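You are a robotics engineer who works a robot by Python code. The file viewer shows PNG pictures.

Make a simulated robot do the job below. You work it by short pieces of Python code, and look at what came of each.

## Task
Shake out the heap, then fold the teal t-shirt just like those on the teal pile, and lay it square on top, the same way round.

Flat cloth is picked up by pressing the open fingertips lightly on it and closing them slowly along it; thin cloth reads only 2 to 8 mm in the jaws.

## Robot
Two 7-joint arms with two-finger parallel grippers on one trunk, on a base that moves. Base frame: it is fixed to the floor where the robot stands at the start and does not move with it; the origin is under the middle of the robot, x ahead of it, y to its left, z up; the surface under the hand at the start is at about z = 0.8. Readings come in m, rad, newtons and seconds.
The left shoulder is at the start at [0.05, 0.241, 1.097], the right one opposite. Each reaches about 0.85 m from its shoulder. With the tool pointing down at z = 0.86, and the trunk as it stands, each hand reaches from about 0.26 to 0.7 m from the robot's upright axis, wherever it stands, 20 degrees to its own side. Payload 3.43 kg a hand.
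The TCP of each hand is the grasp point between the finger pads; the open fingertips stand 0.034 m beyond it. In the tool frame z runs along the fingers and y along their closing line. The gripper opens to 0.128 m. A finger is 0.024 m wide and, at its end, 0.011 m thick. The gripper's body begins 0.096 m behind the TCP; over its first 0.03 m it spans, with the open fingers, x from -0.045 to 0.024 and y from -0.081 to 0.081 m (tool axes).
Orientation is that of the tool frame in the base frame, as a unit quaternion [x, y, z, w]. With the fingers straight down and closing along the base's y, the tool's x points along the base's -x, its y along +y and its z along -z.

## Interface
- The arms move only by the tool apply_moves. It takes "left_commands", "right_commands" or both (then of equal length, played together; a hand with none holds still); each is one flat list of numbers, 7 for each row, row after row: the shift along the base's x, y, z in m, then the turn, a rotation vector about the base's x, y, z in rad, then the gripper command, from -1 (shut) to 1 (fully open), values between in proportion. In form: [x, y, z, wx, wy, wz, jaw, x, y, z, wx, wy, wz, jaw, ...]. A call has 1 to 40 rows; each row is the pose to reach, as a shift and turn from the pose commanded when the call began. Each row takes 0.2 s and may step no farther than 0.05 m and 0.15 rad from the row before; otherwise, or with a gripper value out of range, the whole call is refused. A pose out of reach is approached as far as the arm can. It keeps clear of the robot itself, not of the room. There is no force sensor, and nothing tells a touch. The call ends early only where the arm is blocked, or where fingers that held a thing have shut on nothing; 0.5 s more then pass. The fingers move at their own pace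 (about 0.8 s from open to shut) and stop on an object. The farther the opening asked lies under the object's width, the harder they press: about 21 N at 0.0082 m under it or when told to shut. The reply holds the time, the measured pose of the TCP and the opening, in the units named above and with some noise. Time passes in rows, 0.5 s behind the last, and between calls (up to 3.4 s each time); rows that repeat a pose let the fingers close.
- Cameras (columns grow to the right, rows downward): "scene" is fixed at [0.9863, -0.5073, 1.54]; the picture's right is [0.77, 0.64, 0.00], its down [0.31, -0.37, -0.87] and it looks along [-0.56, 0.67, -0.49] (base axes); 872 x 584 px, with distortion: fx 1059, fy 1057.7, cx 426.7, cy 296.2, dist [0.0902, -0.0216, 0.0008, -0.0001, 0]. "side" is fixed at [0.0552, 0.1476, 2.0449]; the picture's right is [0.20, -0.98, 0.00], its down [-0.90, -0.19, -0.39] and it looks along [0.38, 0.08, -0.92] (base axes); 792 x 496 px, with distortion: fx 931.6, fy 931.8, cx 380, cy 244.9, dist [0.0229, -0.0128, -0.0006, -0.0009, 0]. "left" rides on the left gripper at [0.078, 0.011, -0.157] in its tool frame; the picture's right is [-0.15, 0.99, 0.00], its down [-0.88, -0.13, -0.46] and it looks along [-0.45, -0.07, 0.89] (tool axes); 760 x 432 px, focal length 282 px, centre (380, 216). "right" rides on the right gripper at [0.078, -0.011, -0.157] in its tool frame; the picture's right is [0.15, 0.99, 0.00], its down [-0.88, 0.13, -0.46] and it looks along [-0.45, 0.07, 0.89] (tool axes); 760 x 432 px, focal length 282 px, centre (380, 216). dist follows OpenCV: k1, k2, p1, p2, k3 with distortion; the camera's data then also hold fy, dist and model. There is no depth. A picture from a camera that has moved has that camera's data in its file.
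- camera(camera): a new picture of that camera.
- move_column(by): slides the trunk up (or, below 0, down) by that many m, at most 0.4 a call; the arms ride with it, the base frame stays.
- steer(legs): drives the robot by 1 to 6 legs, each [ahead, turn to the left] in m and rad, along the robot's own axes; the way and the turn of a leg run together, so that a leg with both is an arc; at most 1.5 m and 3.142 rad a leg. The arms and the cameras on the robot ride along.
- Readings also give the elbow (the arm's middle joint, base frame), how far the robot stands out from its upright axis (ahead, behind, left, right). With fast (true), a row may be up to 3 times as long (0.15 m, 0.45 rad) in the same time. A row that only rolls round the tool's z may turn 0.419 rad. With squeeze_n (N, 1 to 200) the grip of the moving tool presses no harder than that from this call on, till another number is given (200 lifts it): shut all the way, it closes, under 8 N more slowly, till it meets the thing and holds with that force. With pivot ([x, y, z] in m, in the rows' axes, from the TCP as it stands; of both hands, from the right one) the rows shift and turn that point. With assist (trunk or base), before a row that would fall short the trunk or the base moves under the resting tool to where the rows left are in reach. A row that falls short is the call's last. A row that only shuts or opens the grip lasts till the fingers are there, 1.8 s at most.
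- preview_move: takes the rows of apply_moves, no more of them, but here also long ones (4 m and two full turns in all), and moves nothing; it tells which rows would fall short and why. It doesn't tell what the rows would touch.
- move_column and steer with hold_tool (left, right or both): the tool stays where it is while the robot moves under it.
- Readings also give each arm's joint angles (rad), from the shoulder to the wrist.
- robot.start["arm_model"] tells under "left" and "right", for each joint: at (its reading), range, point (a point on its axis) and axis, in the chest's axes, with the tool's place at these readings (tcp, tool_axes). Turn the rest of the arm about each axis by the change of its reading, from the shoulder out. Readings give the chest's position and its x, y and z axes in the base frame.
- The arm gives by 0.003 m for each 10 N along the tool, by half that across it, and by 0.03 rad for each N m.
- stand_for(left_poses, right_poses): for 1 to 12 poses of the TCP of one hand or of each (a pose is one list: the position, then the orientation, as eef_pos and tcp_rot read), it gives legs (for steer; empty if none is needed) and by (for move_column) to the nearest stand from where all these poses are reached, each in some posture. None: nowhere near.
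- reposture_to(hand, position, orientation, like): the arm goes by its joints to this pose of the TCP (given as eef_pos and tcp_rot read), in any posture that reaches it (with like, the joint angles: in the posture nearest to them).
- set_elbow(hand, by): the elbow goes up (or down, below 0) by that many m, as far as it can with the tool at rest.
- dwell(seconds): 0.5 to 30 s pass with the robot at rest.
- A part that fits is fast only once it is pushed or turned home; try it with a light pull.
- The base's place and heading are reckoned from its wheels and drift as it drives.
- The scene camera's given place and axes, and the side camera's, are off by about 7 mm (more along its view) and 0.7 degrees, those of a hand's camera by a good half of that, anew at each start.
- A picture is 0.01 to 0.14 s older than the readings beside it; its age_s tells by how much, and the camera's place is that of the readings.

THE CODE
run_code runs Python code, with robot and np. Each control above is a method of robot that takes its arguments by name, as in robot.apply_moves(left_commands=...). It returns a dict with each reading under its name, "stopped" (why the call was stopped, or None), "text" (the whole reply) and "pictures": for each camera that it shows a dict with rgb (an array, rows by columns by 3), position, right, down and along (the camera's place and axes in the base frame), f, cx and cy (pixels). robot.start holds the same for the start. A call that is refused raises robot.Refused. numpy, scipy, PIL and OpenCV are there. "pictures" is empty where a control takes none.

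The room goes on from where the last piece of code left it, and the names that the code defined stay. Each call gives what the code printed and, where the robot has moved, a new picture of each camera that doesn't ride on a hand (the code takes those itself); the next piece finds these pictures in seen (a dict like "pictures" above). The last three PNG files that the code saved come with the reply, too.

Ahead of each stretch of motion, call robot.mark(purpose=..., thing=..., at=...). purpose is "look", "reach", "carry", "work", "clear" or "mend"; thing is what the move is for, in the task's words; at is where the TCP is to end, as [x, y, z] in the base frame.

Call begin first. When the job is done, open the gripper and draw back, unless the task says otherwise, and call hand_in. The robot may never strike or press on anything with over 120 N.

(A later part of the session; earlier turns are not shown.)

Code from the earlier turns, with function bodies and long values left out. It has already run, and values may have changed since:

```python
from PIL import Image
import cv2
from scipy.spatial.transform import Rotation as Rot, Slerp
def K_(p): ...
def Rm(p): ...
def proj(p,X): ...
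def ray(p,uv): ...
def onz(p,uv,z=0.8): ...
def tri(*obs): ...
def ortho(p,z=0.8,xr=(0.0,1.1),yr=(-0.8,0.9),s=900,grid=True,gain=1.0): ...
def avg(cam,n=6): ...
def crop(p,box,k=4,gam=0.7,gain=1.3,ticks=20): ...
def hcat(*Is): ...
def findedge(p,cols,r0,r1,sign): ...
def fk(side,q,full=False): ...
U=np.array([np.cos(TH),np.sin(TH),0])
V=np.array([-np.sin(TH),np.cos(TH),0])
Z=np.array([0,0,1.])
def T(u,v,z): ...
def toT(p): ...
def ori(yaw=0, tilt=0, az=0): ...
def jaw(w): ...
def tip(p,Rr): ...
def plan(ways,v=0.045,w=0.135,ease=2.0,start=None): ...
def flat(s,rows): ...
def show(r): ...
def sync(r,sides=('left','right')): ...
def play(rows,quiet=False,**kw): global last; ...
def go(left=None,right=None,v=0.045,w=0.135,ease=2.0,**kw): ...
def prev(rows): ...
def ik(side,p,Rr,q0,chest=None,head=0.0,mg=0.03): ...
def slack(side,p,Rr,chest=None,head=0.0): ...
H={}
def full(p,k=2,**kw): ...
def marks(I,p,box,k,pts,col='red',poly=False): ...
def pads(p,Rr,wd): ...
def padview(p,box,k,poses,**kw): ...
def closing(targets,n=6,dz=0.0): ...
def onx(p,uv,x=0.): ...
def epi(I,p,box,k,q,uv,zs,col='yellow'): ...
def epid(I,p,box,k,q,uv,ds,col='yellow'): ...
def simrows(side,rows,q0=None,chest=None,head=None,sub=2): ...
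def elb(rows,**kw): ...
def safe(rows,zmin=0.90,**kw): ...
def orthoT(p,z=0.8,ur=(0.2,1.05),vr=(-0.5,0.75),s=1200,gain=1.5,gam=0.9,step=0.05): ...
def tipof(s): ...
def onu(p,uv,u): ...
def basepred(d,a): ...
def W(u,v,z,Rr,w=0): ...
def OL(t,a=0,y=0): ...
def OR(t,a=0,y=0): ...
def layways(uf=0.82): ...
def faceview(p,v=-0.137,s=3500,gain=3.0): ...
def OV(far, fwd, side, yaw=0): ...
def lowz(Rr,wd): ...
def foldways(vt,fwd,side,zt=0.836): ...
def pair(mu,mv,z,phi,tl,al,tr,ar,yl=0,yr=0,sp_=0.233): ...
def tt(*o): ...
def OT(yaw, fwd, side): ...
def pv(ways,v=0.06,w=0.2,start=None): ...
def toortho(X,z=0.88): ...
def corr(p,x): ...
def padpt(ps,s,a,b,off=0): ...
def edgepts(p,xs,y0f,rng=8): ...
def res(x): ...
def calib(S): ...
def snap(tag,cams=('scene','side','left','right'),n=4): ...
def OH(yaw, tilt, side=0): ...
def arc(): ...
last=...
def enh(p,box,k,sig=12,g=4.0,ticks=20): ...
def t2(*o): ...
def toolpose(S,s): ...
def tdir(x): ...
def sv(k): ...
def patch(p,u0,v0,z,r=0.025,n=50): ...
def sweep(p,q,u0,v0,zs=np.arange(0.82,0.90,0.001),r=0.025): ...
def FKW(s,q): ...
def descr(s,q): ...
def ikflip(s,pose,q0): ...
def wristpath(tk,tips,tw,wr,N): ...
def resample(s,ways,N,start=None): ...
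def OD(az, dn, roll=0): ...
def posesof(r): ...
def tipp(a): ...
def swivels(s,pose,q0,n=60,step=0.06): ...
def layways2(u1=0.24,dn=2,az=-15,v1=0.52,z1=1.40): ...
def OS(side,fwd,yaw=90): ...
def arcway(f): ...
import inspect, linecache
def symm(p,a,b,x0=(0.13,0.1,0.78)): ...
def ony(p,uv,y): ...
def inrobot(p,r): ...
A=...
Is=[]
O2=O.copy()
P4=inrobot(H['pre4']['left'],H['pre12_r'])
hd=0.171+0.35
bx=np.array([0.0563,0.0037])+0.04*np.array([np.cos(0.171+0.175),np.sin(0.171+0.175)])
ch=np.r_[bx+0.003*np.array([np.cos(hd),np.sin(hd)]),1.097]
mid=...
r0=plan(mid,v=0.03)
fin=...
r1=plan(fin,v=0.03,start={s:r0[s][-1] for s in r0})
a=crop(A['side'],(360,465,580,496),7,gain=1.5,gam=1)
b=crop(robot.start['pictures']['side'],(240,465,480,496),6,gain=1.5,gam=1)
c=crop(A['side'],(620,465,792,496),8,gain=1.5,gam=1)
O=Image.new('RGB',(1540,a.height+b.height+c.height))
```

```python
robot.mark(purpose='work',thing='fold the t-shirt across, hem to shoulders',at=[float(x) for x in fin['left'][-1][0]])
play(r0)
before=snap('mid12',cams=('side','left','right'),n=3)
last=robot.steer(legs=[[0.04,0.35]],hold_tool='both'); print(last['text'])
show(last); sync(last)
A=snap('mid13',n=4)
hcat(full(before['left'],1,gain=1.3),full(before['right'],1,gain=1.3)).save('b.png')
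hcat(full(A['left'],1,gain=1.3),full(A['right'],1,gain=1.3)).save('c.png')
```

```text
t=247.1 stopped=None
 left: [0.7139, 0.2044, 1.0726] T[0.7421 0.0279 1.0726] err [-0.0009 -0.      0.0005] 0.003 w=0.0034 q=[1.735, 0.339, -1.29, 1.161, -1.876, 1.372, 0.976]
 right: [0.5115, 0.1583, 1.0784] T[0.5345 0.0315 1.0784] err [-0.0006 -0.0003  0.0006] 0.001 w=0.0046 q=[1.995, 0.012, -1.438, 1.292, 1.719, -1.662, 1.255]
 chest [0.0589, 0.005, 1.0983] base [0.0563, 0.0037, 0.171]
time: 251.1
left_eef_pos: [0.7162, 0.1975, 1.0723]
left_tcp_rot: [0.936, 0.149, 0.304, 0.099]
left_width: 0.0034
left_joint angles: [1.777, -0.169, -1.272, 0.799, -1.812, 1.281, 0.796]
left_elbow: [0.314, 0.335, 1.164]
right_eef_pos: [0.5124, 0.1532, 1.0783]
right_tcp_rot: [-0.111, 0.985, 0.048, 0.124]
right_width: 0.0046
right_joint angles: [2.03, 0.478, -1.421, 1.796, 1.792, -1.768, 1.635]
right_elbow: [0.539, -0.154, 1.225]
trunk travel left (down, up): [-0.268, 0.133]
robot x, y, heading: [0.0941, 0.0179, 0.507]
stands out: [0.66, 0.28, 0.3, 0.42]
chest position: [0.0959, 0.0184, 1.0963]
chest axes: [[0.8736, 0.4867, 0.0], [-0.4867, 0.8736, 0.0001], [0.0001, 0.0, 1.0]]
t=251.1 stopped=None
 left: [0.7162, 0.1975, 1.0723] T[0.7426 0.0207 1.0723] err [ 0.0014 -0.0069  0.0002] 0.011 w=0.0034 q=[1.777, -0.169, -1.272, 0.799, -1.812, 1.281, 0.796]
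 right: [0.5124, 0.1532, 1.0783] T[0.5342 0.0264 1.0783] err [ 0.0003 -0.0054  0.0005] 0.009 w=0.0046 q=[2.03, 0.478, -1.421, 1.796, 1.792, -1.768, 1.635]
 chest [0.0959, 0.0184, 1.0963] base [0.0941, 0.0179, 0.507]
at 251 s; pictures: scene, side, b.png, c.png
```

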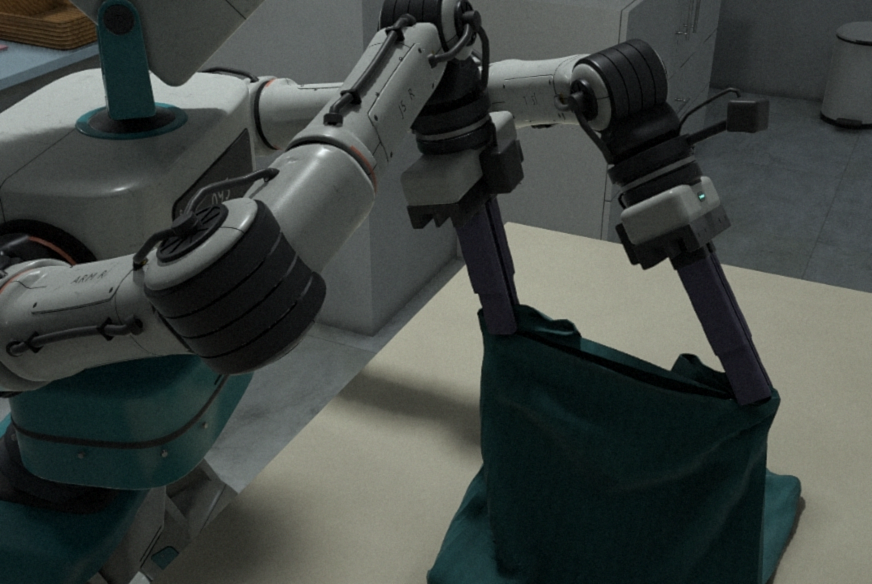

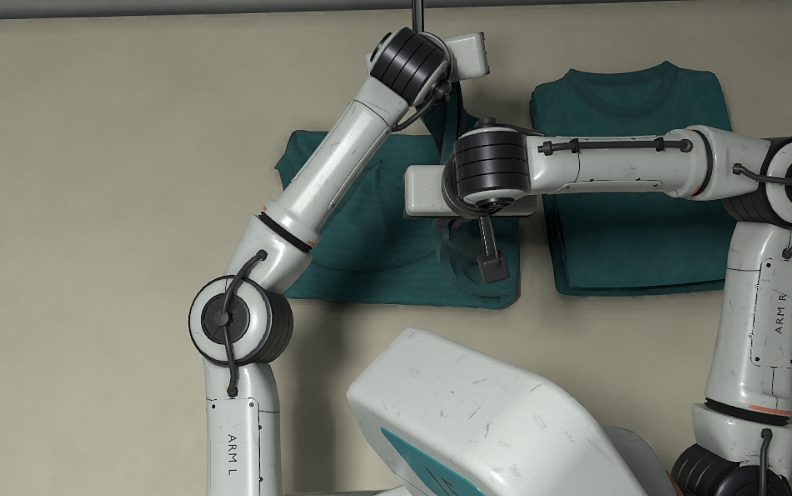

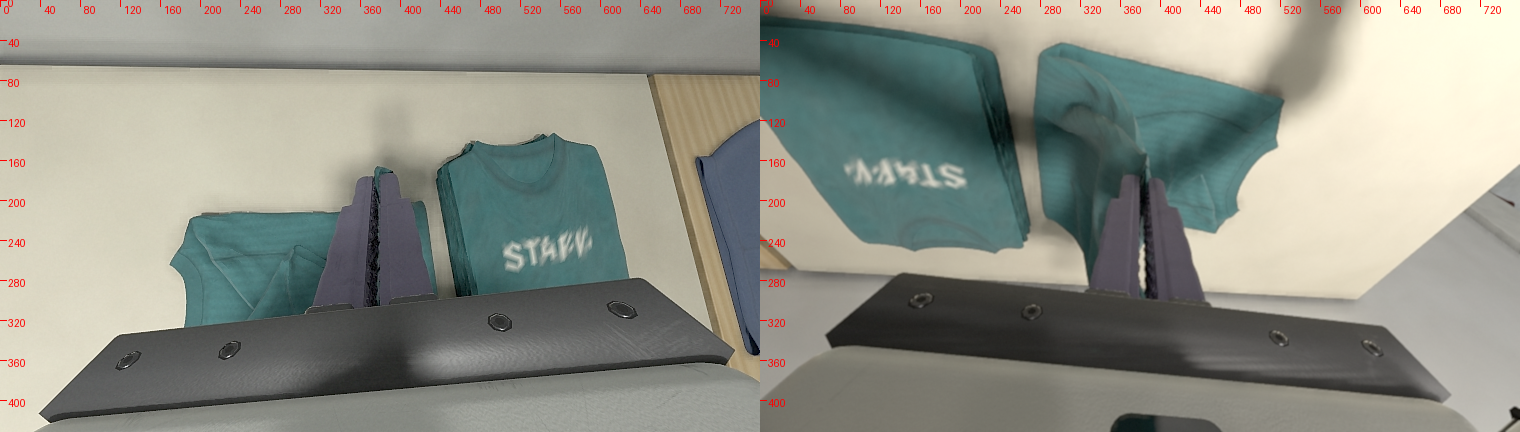

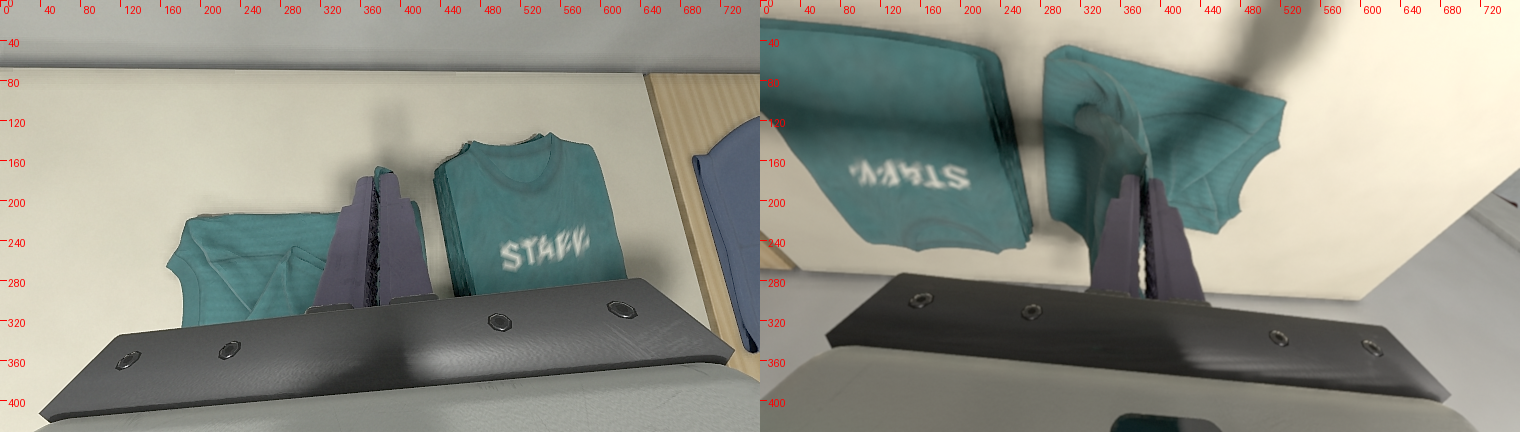

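```python
def gpatch(p,u0,v0,z,r,s=2000):
    us=u0+np.arange(-r,r,1/s); vs=v0+np.arange(-r,r,1/s); Uu,Vv=np.meshgrid(us,vs,indexing='ij')
    uv=proj(p,Uu[...,None]*U+Vv[...,None]*V+z*Z).astype(np.float32)
    g=cv2.remap(np.asarray(p['rgb'],np.float32).mean(2),uv[...,0],uv[...,1],cv2.INTER_CUBIC); return cv2.GaussianBlur(g,(0,0),2)
def offs(p,q,u0,v0,z,r=0.035,m=0.02,s=2000):
    # where q sees what p sees at (u0,v0), minus (u0,v0)
    a=gpatch(p,u0,v0,z,r,s); b=gpatch(q,u0,v0,z,r+m,s); c=cv2.matchTemplate(b,a,cv2.TM_CCOEFF_NORMED); i,j=np.unravel_index(c.argmax(),c.shape)
    return round(i/s-m,4),round(j/s-m,4),round(float(c.max()),2)
for c in('left','right'):
    for nm,u0,v0,z in [('print',0.69,-0.27,0.857),('far sh',0.79,0.235,0.81),('collar',0.74,0.25,0.805),('near sh',0.54,0.245,0.81),('pile farR',0.85,-0.40,0.85)]:
        print(c,nm,offs(before[c],A[c],u0,v0,z),'vs side',offs(H['drag2']['side'] if 'sh' in nm or 'coll' in nm else H['hang']['side'],A[c],u0,v0,z))
```

```text
left print (np.float64(-0.001), np.float64(-0.0035), 0.99) vs side (np.float64(0.001), np.float64(-0.0065), 0.96)
left far sh (np.float64(0.0015), np.float64(-0.0035), 1.0) vs side (np.float64(0.0015), np.float64(-0.007), 0.98)
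left collar (np.float64(0.0015), np.float64(-0.003), 1.0) vs side (np.float64(0.001), np.float64(-0.006), 0.98)
left near sh (np.float64(0.0035), np.float64(-0.007), 1.0) vs side (np.float64(0.0205), np.float64(-0.02), 0.26)
left pile farR (np.float64(-0.0015), np.float64(-0.004), 1.0) vs side (np.float64(-0.0025), np.float64(-0.014), 0.76)
right print (np.float64(-0.0005), np.float64(-0.0035), 0.99) vs side (np.float64(0.001), np.float64(-0.0035), 0.98)
right far sh (np.float64(0.0015), np.float64(-0.0035), 1.0) vs side (np.float64(0.0075), np.float64(-0.0085), 0.98)
right collar (np.float64(0.0015), np.float64(-0.0035), 1.0) vs side (np.float64(0.009), np.float64(-0.006), 0.98)
right near sh (np.float64(0.009), np.float64(-0.0005), 0.83) vs side (np.float64(0.007), np.float64(-0.0105), 0.95)
right pile farR (np.float64(-0.0015), np.float64(-0.004), 1.0) vs side (np.float64(0.001), np.float64(-0.0125), 0.74)
at 251 s; pictures: none, as the robot has not moved
```

```python
DR=[(np.array([0.095,0.018,0]),Rot.from_euler('z',-0.31,degrees=True),np.zeros(3))]
def drift(p,k0=0):
    q=dict(p)
    for c,Rd,t in DR[k0:]:
        q['position']=c+Rd.apply(np.array(q['position'])-c)+t
        for k in('right','down','along'): q[k]=Rd.apply(np.array(q[k]))
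    return q
def snap(tag,cams=('scene','side','left','right'),n=4):
    P=calib({c:avg(c,n) for c in cams})
    for c in('scene','side'):
        if c in P: P[c]=drift(P[c])
    H[tag]=P; H[tag+'_r']=dict(last); return P
fin={'left':[W(0.772,0.125,0.95,OT(177,27,-16)),W(0.777,0.181,0.875,OT(176,23,-16)),W(0.778,0.197,0.838,OT(176,21,-16))],'right':[W(0.554,0.14,0.95,OT(-3,9,2)),W(0.559,0.197,0.875,OT(-4,5,0)),W(0.560,0.213,0.838,OT(-4,4,-2))]}
rows=plan(fin,v=0.028)
if safe(rows):
    play(rows); A=snap('fold7',n=5)
    orthoT(A['side'],0.815,(0.42,0.92),(-0.2,0.4),2200,gain=1.8,step=0.02).save('a.png')
    hcat(full(A['left'],1,gain=1.5),full(A['right'],1,gain=1.5)).save('b.png')
    crop(A['scene'],(480,380,872,584),4,gain=2.6).save('c.png')
```

```text
left elbow zmin 1.070 wrist zmin 1.080 elbow end [0.299 0.393 1.07 ] err 0.0002 q [ 1.47  0.02 -1.27  0.53 -1.69  1.21  0.16]
right elbow zmin 1.120 wrist zmin 1.107 elbow end [0.482 0.045 1.12 ] err 0.0002 q [ 1.66 -0.19 -1.67  0.98  1.63 -1.55  1.5 ]
12 rows: every row is in reach
t=254.3 stopped=None
 left: [0.6944, 0.3821, 0.8681] T[0.7656 0.2052 0.8681] err [-0.0001 -0.0006 -0.0004] 0.005 w=0.0034 q=[1.468, 0.023, -1.283, 0.529, -1.684, 1.204, 0.168]
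 right: [0.4903, 0.3414, 0.872] T[0.5577 0.2144 0.872 ] err [-0.      0.0002  0.0001] 0.003 w=0.0046 q=[1.641, -0.187, -1.649, 0.979, 1.602, -1.56, 1.499]
 chest [0.0958, 0.0184, 1.0965] base [0.0941, 0.0179, 0.507]
at 254 s; pictures: scene, side, a.png, b.png, c.png
```

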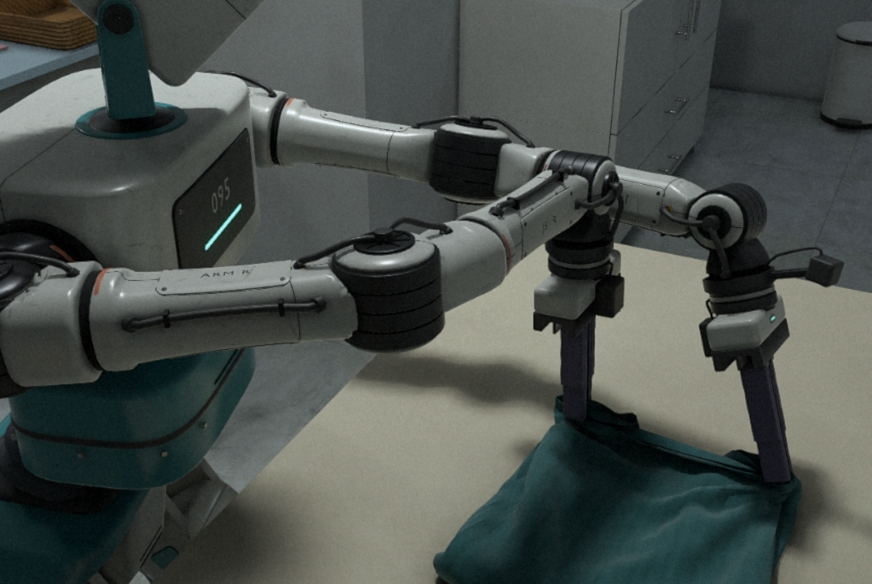

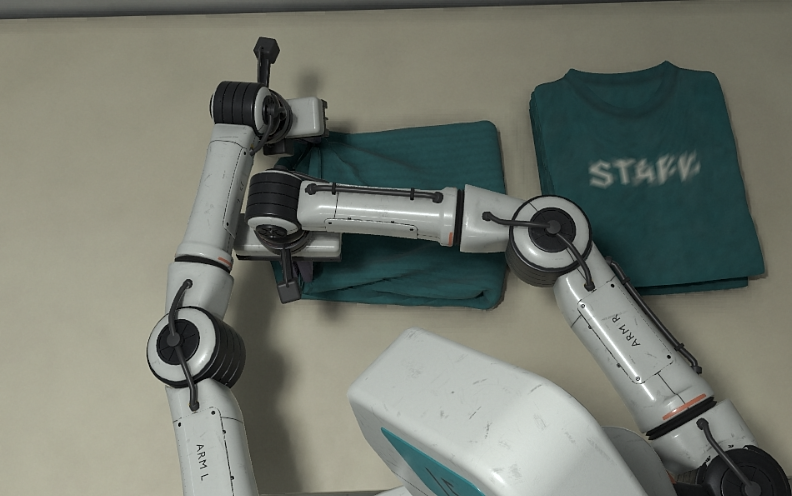

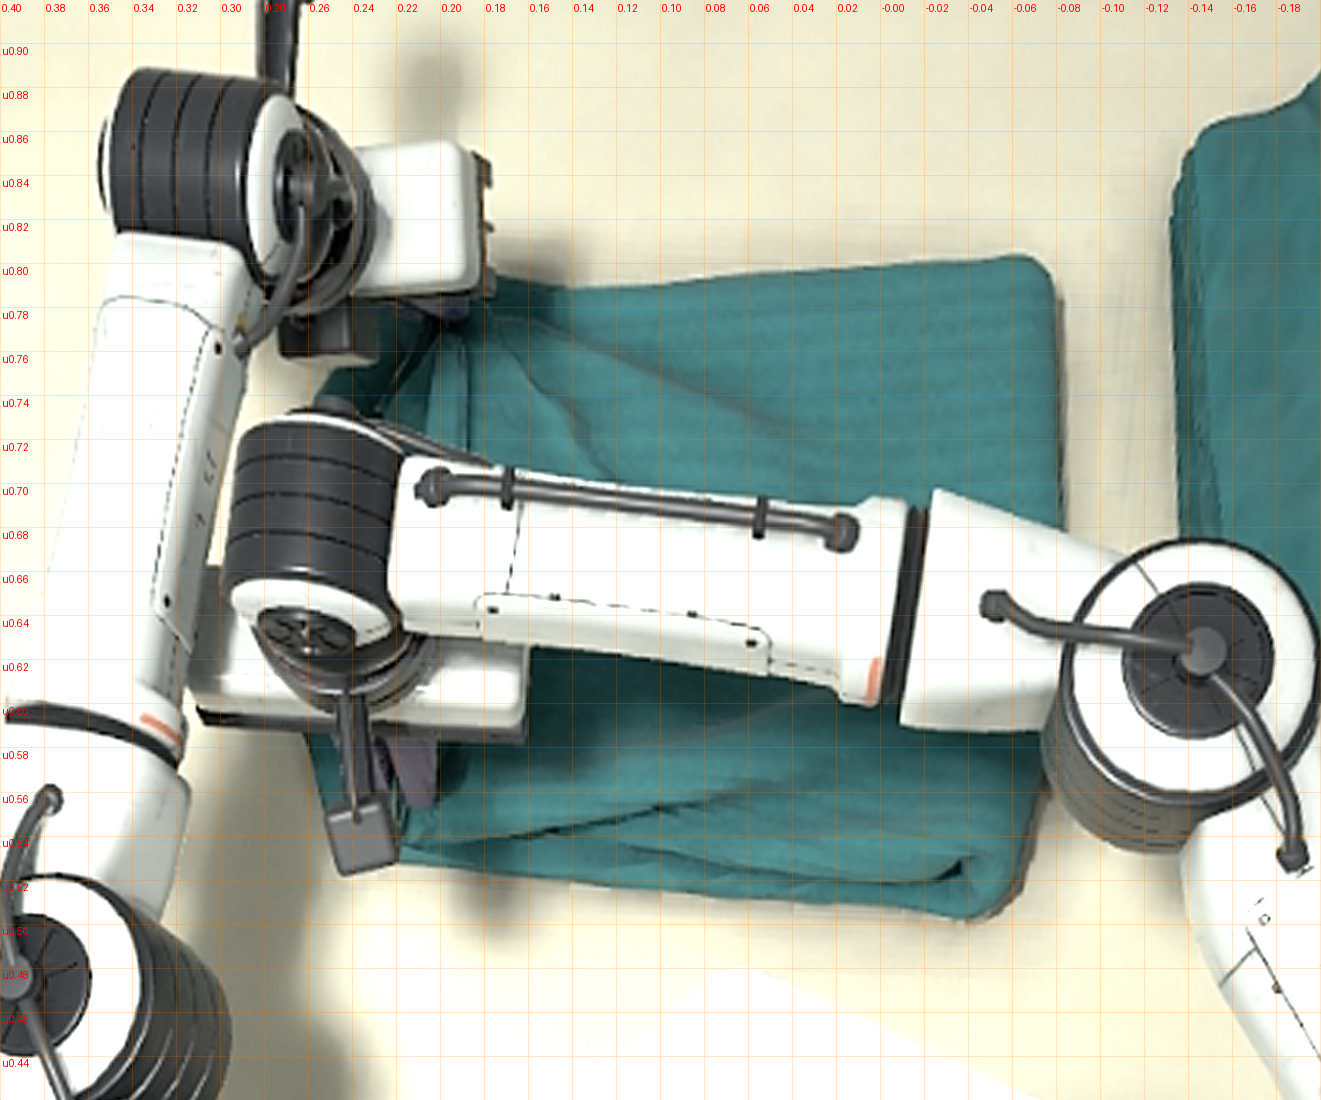

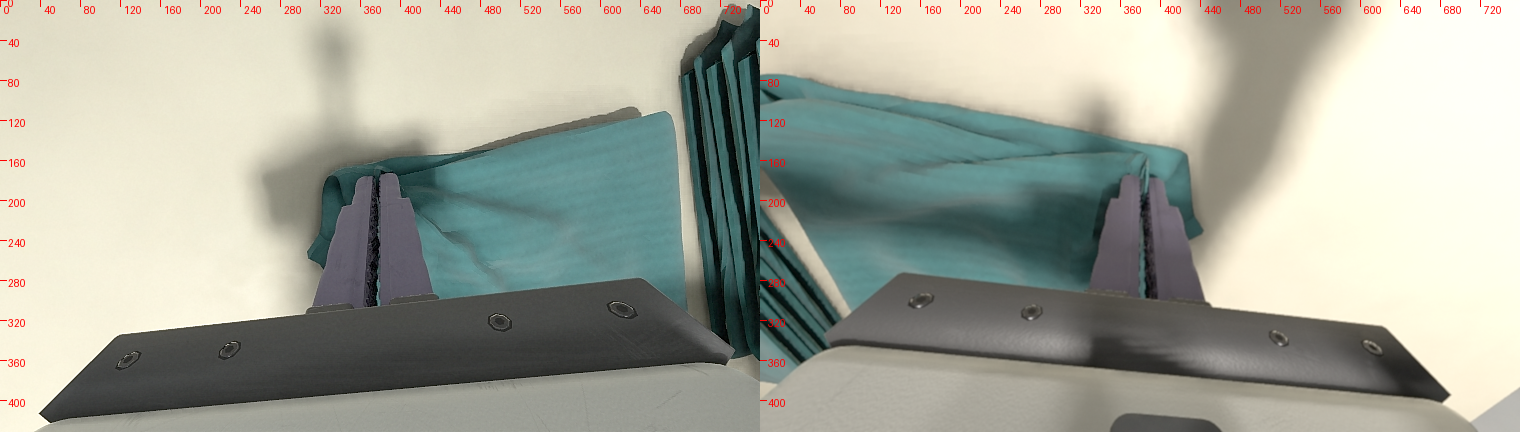

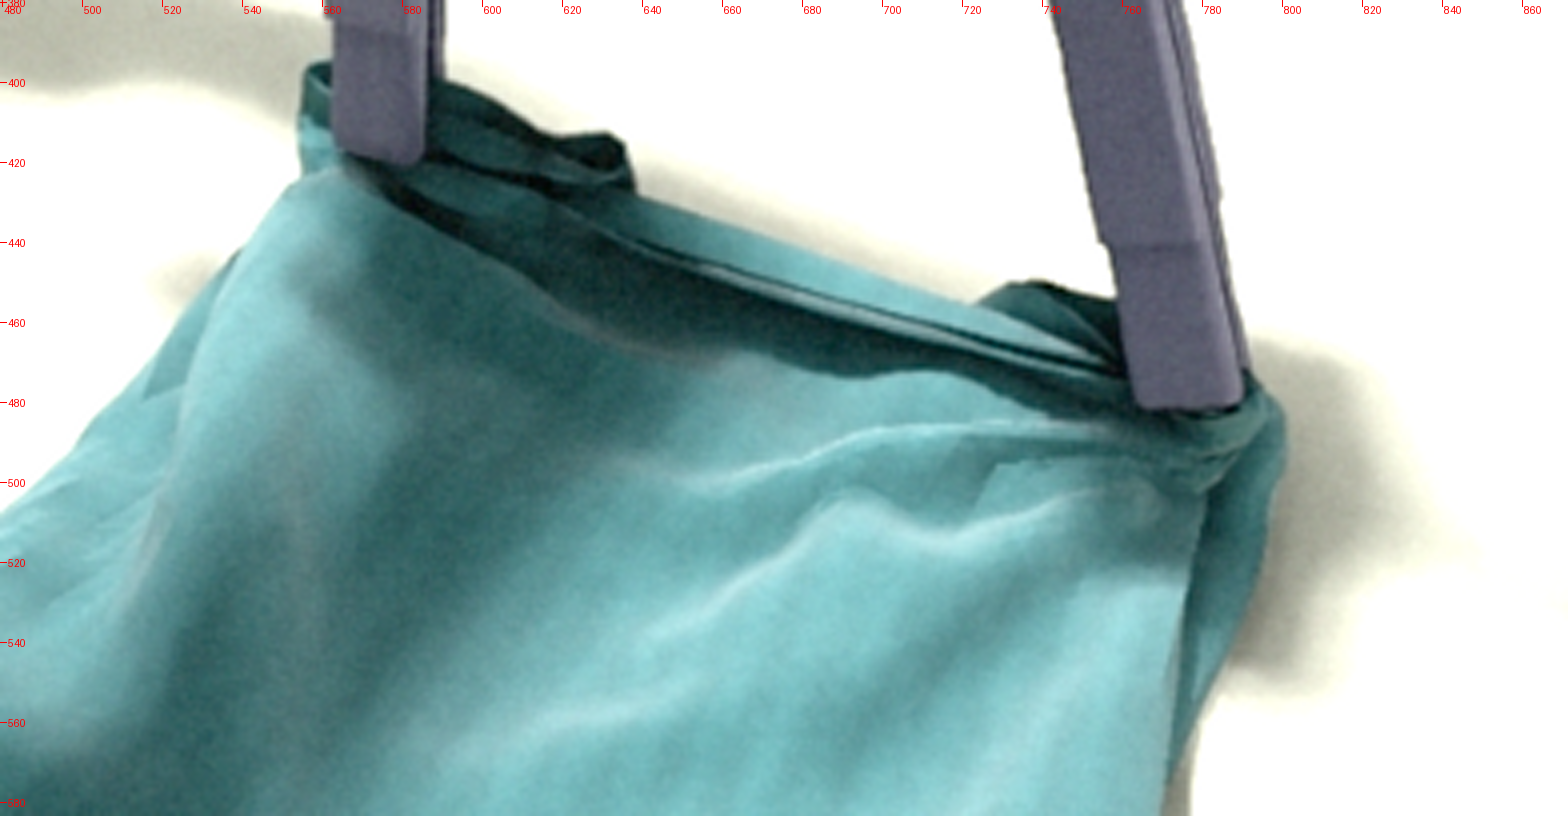

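```python
print('far crease',tt(('side',(493,122)),('left',(668,112))))
print('near crease',tt(('side',(494,306)),('scene',(436,563))))
print('far shoulder',t2(('drag2','side',(295,130.5)),('fold7','left',(326,176))),t2(('fold7','scene',(797,481)),('fold7','left',(326,176))))
hcat(crop(A['left'],(280,120,480,290),4,gain=2.0,gam=0.8),crop(A['right'],(280,110,480,280),4,gain=1.8,gam=0.8)).save('a.png')
hcat(orthoT(A['left'],0.82,(0.6,0.86),(-0.12,0.3),2000,gain=1.6,step=0.02),orthoT(A['right'],0.82,(0.46,0.72),(-0.12,0.3),2000,gain=1.5,step=0.02)).save('b.png')
hcat(crop(A['side'],(380,100,520,320),5,gain=2.4,gam=1),crop(A['scene'],(420,430,600,584),5,gain=3.0,gam=0.9)).save('c.png')
```

```text
far crease ([0.7922, -0.0729, 0.8333], [1.4, 3.0])
near crease ([0.509, -0.0498, 0.8135], [1.8, 2.6])
far shoulder ([0.7961, 0.2284, 0.8152], [0.5, 1.0]) ([0.7975, 0.2277, 0.8129], [1.1, 1.5])
at 254 s; pictures: a.png, b.png, c.png
```

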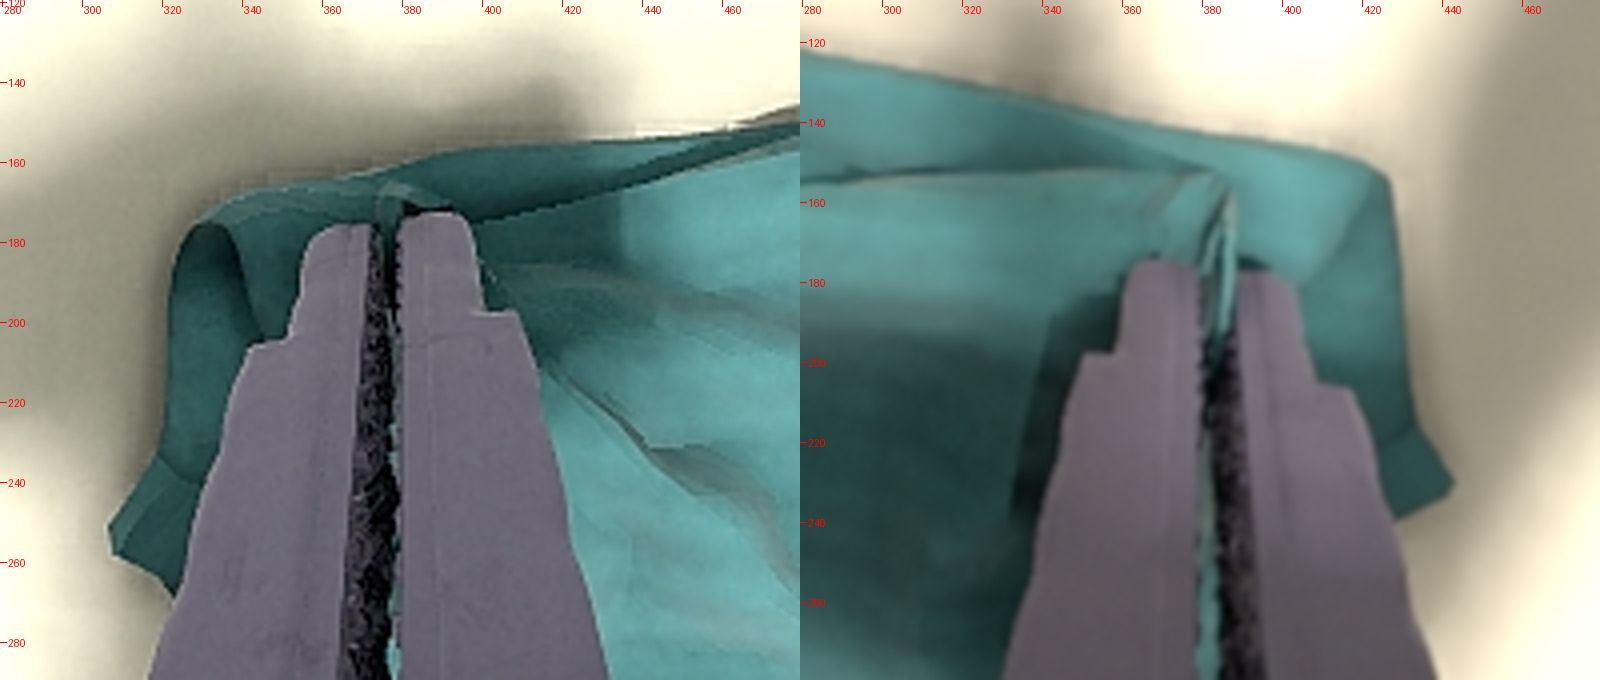

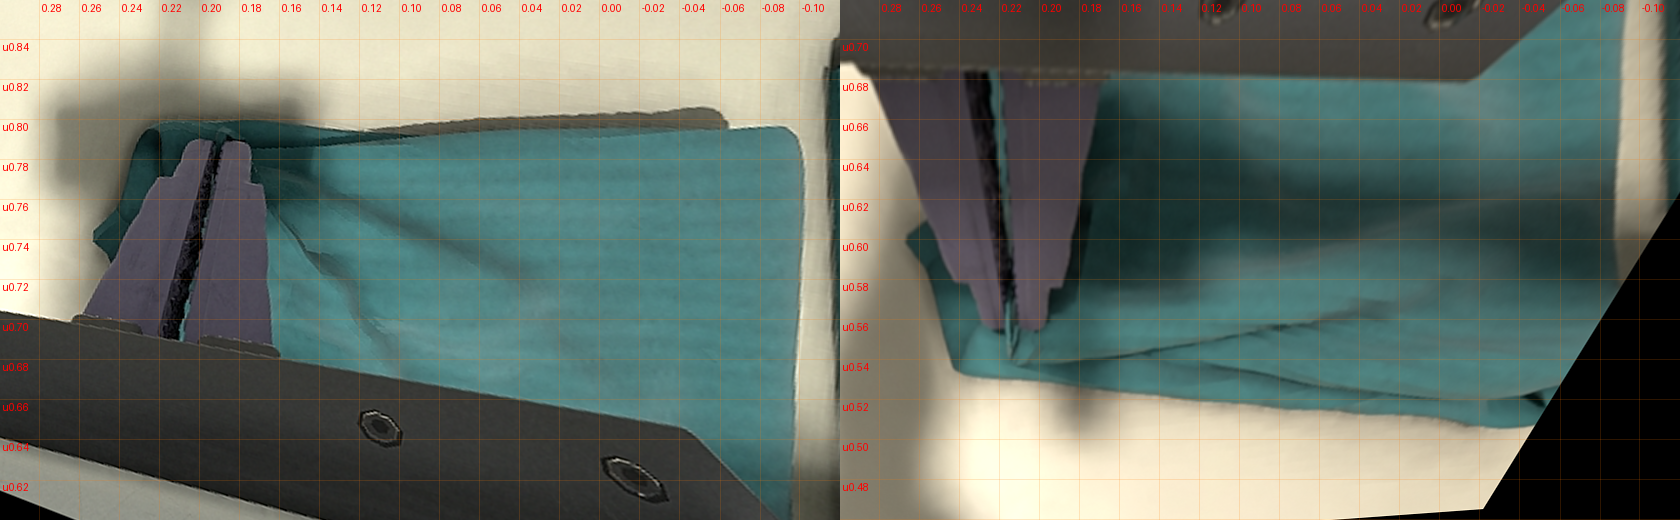

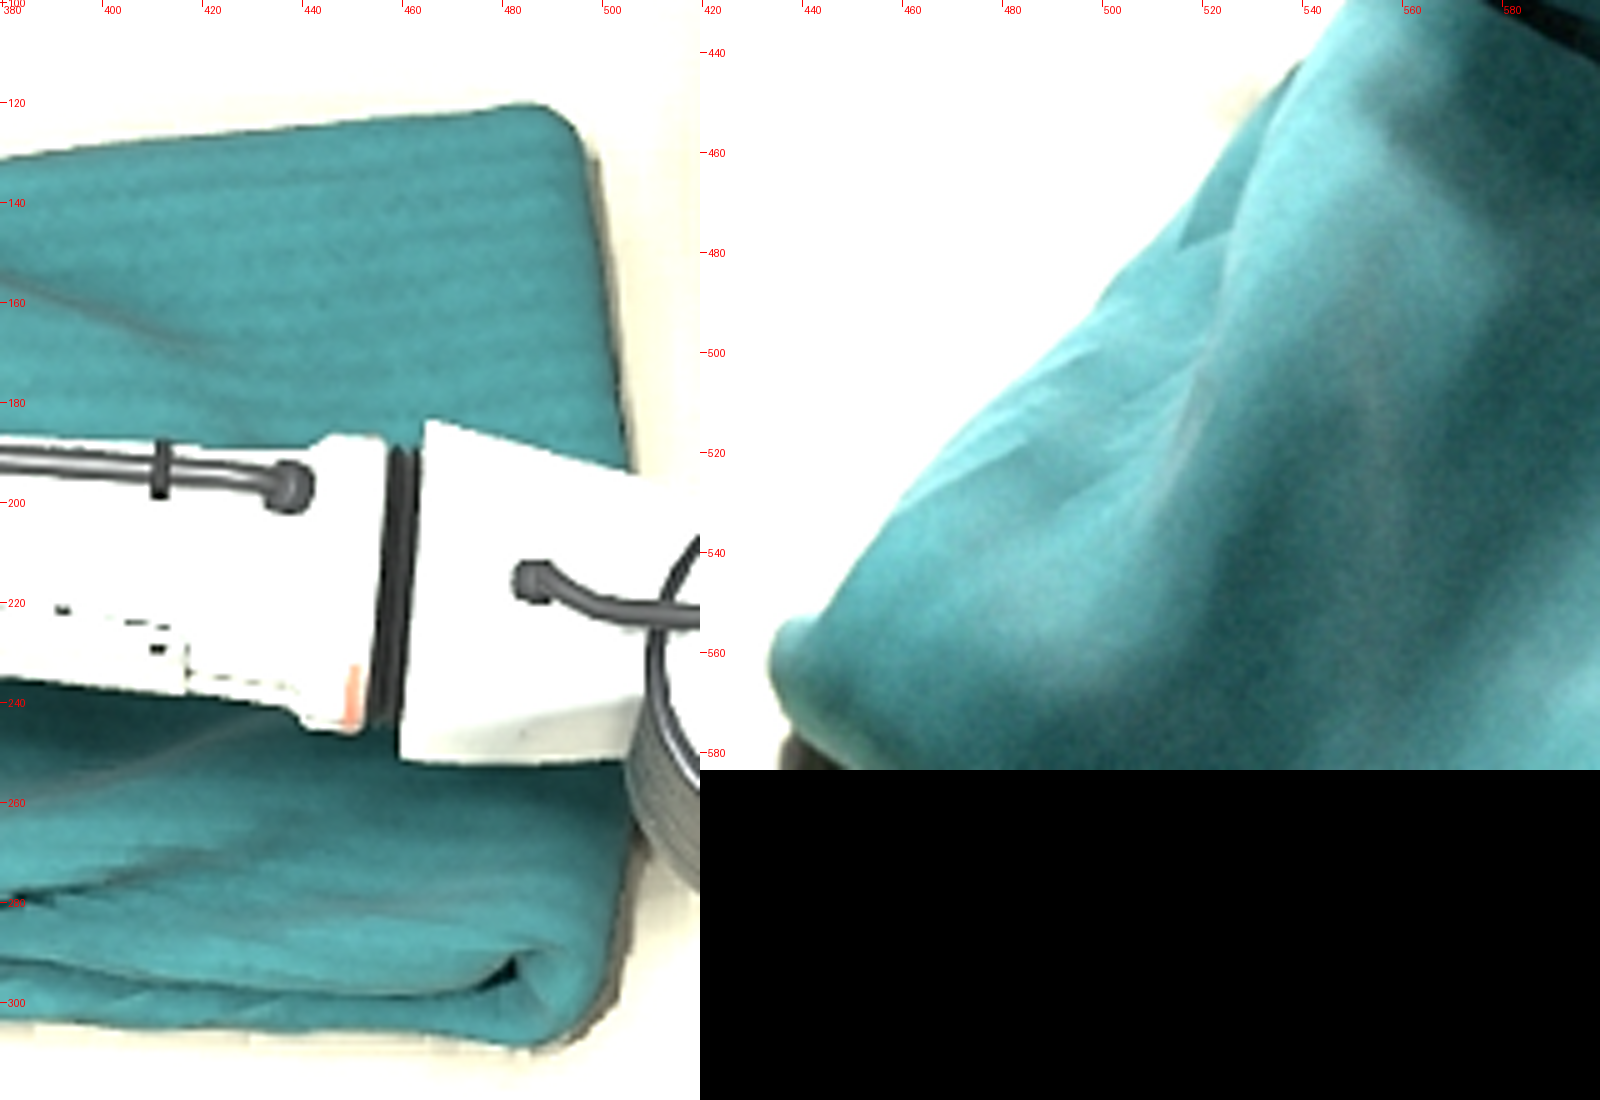

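```python
ra={'left':[W(0.778,0.199,0.830,OT(176,21,-11),0.0),W(0.778,0.206,0.828,OT(176,21,-6),0.014),W(0.778,0.218,0.828,OT(176,21,-3),0.026),W(0.779,0.234,0.828,OT(176,21,0),0.032),W(0.780,0.249,0.830,OT(176,21,1),0.034)],
    'right':[W(0.559,0.215,0.828,OT(-4,4,-1),0.0),W(0.559,0.222,0.826,OT(-4,4,0),0.014),W(0.559,0.234,0.826,OT(-4,4,2),0.026),W(0.559,0.250,0.826,OT(-4,4,4),0.032),W(0.560,0.266,0.828,OT(-4,4,7),0.034)]}
RLp=OT(180,19,-6); RRp=OT(-6,4,-3)
rb=plan({'left':[W(0.780,0.254,0.848,OT(177,21,1),0.04),W(0.778,0.225,0.865,RLp,0.048)],'right':[W(0.559,0.270,0.848,OT(-4,4,7),0.04),W(0.553,0.240,0.865,RRp,0.048)]},v=0.025,ease=1.5,start={s:ra[s][-1] for s in ra})
if safe({s:ra[s]+rb[s] for s in ra}):
    play(ra)
    robot.mark(purpose='reach',thing='shoulder corners of the folded t-shirt',at=[float(x) for x in rb['left'][-1][0]])
    play(rb); A=snap('pre14',n=5)
    hcat(crop(A['left'],(280,100,480,290),4,gain=2.0,gam=0.8),crop(A['right'],(280,90,480,280),4,gain=1.8,gam=0.8)).save('a.png')
    hcat(orthoT(A['left'],0.815,(0.62,0.86),(0.1,0.32),3200,gain=1.7,step=0.02),orthoT(A['right'],0.815,(0.47,0.71),(0.1,0.32),3200,gain=1.5,step=0.02)).save('b.png')
    crop(A['scene'],(480,360,872,564),4,gain=2.6).save('c.png')
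```

```text
left elbow zmin 1.072 wrist zmin 1.077 elbow end [0.314 0.362 1.101] err 0.0003 q [ 1.57 -0.09 -1.34  0.33 -1.74  1.3   0.16]
right elbow zmin 1.103 wrist zmin 1.095 elbow end [0.449 0.074 1.127] err 0.0003 q [ 1.68 -0.33 -1.62  0.78  1.63 -1.62  1.47]
8 rows: left hand would fall short: row 1, 2, 3 (row 1: the arm would meet the other arm; short by 0.007 m and 0.07 rad; no clear posture reaches the last pose from here; it does with the base 0.1 m ahead and 0.0 to the left and the trunk moved by -0.15; it does with the tool turned by [-0.244, -0.454, -0.087] rad about the base axes; with assist the robot looks for a place from which the rows are in reach)
right hand would fall short: row 2, 3 (row 2: the arm would meet the other arm; short by 0.006 m and 0.017 rad; no clear posture reaches the last pose from here; it does with the base 0.1 m ahead and 0.0 to the left and the trunk moved by -0.15; it does with the tool turned by [0.314, 0.419, 0.017] rad about the base axes; with assist the robot looks for a place from which the rows are in reach)
at 254 s; pictures: scene, side
```

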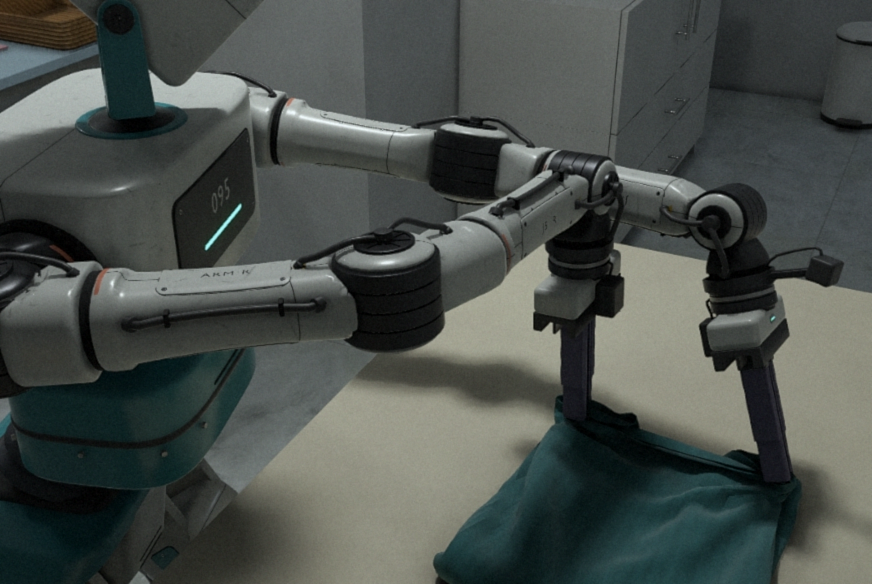

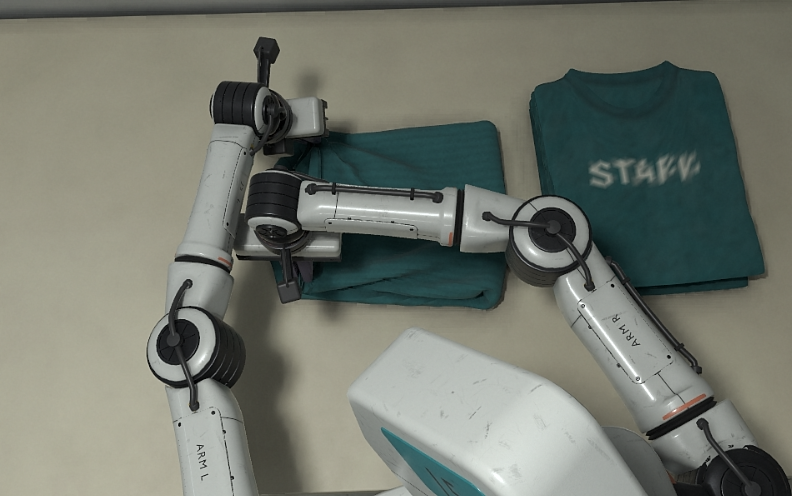

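```python
ra={'left':[W(0.778,0.199,0.830,OT(176,22,-16),0.0),W(0.778,0.205,0.828,OT(176,22,-14),0.012),W(0.778,0.216,0.827,OT(176,22,-11),0.021),W(0.779,0.231,0.827,OT(176,22,-7),0.024),W(0.780,0.246,0.829,OT(176,22,-4),0.026)],
    'right':[W(0.559,0.215,0.828,OT(-4,4,0),0.0),W(0.559,0.222,0.827,OT(-4,4,3),0.014),W(0.559,0.234,0.827,OT(-4,4,6),0.026),W(0.559,0.250,0.828,OT(-4,4,10),0.032),W(0.560,0.266,0.831,OT(-4,4,14),0.034)]}
RLp=OT(184,21,-8); RRp=OT(-8,4,9)
rb=plan({'left':[W(0.780,0.251,0.848,OT(179,22,-3),0.036),W(0.778,0.225,0.862,RLp,0.048)],'right':[W(0.559,0.270,0.85,OT(-5,4,15),0.04),W(0.553,0.240,0.865,RRp,0.048)]},v=0.025,ease=1.5,start={s:ra[s][-1] for s in ra})
if safe({s:ra[s]+rb[s] for s in ra}):
    play(ra)
    robot.mark(purpose='reach',thing='shoulder corners of the folded t-shirt',at=[float(x) for x in rb['left'][-1][0]])
    play(rb); A=snap('pre14',n=5)
    hcat(crop(A['left'],(280,100,480,290),4,gain=2.0,gam=0.8),crop(A['right'],(280,90,480,280),4,gain=1.8,gam=0.8)).save('a.png')
    hcat(orthoT(A['left'],0.815,(0.62,0.86),(0.1,0.32),3200,gain=1.7,step=0.02),orthoT(A['right'],0.815,(0.47,0.71),(0.1,0.32),3200,gain=1.5,step=0.02)).save('b.png')
    crop(A['scene'],(480,360,872,564),4,gain=2.6).save('c.png')
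```

```text
left elbow zmin 1.063 wrist zmin 1.071 elbow end [0.3   0.392 1.09 ] err 0.0003 q [ 1.53  0.02 -1.33  0.53 -1.75  1.27  0.32]
right elbow zmin 1.098 wrist zmin 1.092 elbow end [0.502 0.021 1.122] err 0.0003 q [ 1.65 -0.08 -1.57  1.15  1.59 -1.43  1.65]
8 rows: every row is in reach
t=256.1 stopped=None
 left: [0.6857, 0.4246, 0.8608] T[0.7673 0.2485 0.8608] err [-0.0001  0.0003  0.0004] 0.002 w=0.027 q=[1.491, 0.042, -1.386, 0.559, -1.792, 1.21, 0.187]
 right: [0.4803, 0.3835, 0.8643] T[0.558  0.2577 0.8643] err [ 0.0004 -0.      0.0004] 0.003 w=0.035 q=[1.585, -0.094, -1.604, 1.114, 1.552, -1.295, 1.559]
 chest [0.0959, 0.0185, 1.0957] base [0.0941, 0.0179, 0.507]
t=257.9 stopped=None
 left: [0.6889, 0.4058, 0.8934] T[0.7659 0.2295 0.8934] err [ 0.0001  0.0001 -0.    ] 0.006 w=0.0479 q=[1.538, 0.012, -1.337, 0.518, -1.742, 1.269, 0.309]
 right: [0.4784, 0.3601, 0.8976] T[0.5506 0.2354 0.8976] err [-0.0002  0.0007 -0.0009] 0.003 w=0.0479 q=[1.67, -0.087, -1.6, 1.143, 1.618, -1.419, 1.646]
 chest [0.0959, 0.0185, 1.0962] base [0.0941, 0.0179, 0.507]
at 258 s; pictures: scene, side, a.png, b.png, c.png
```

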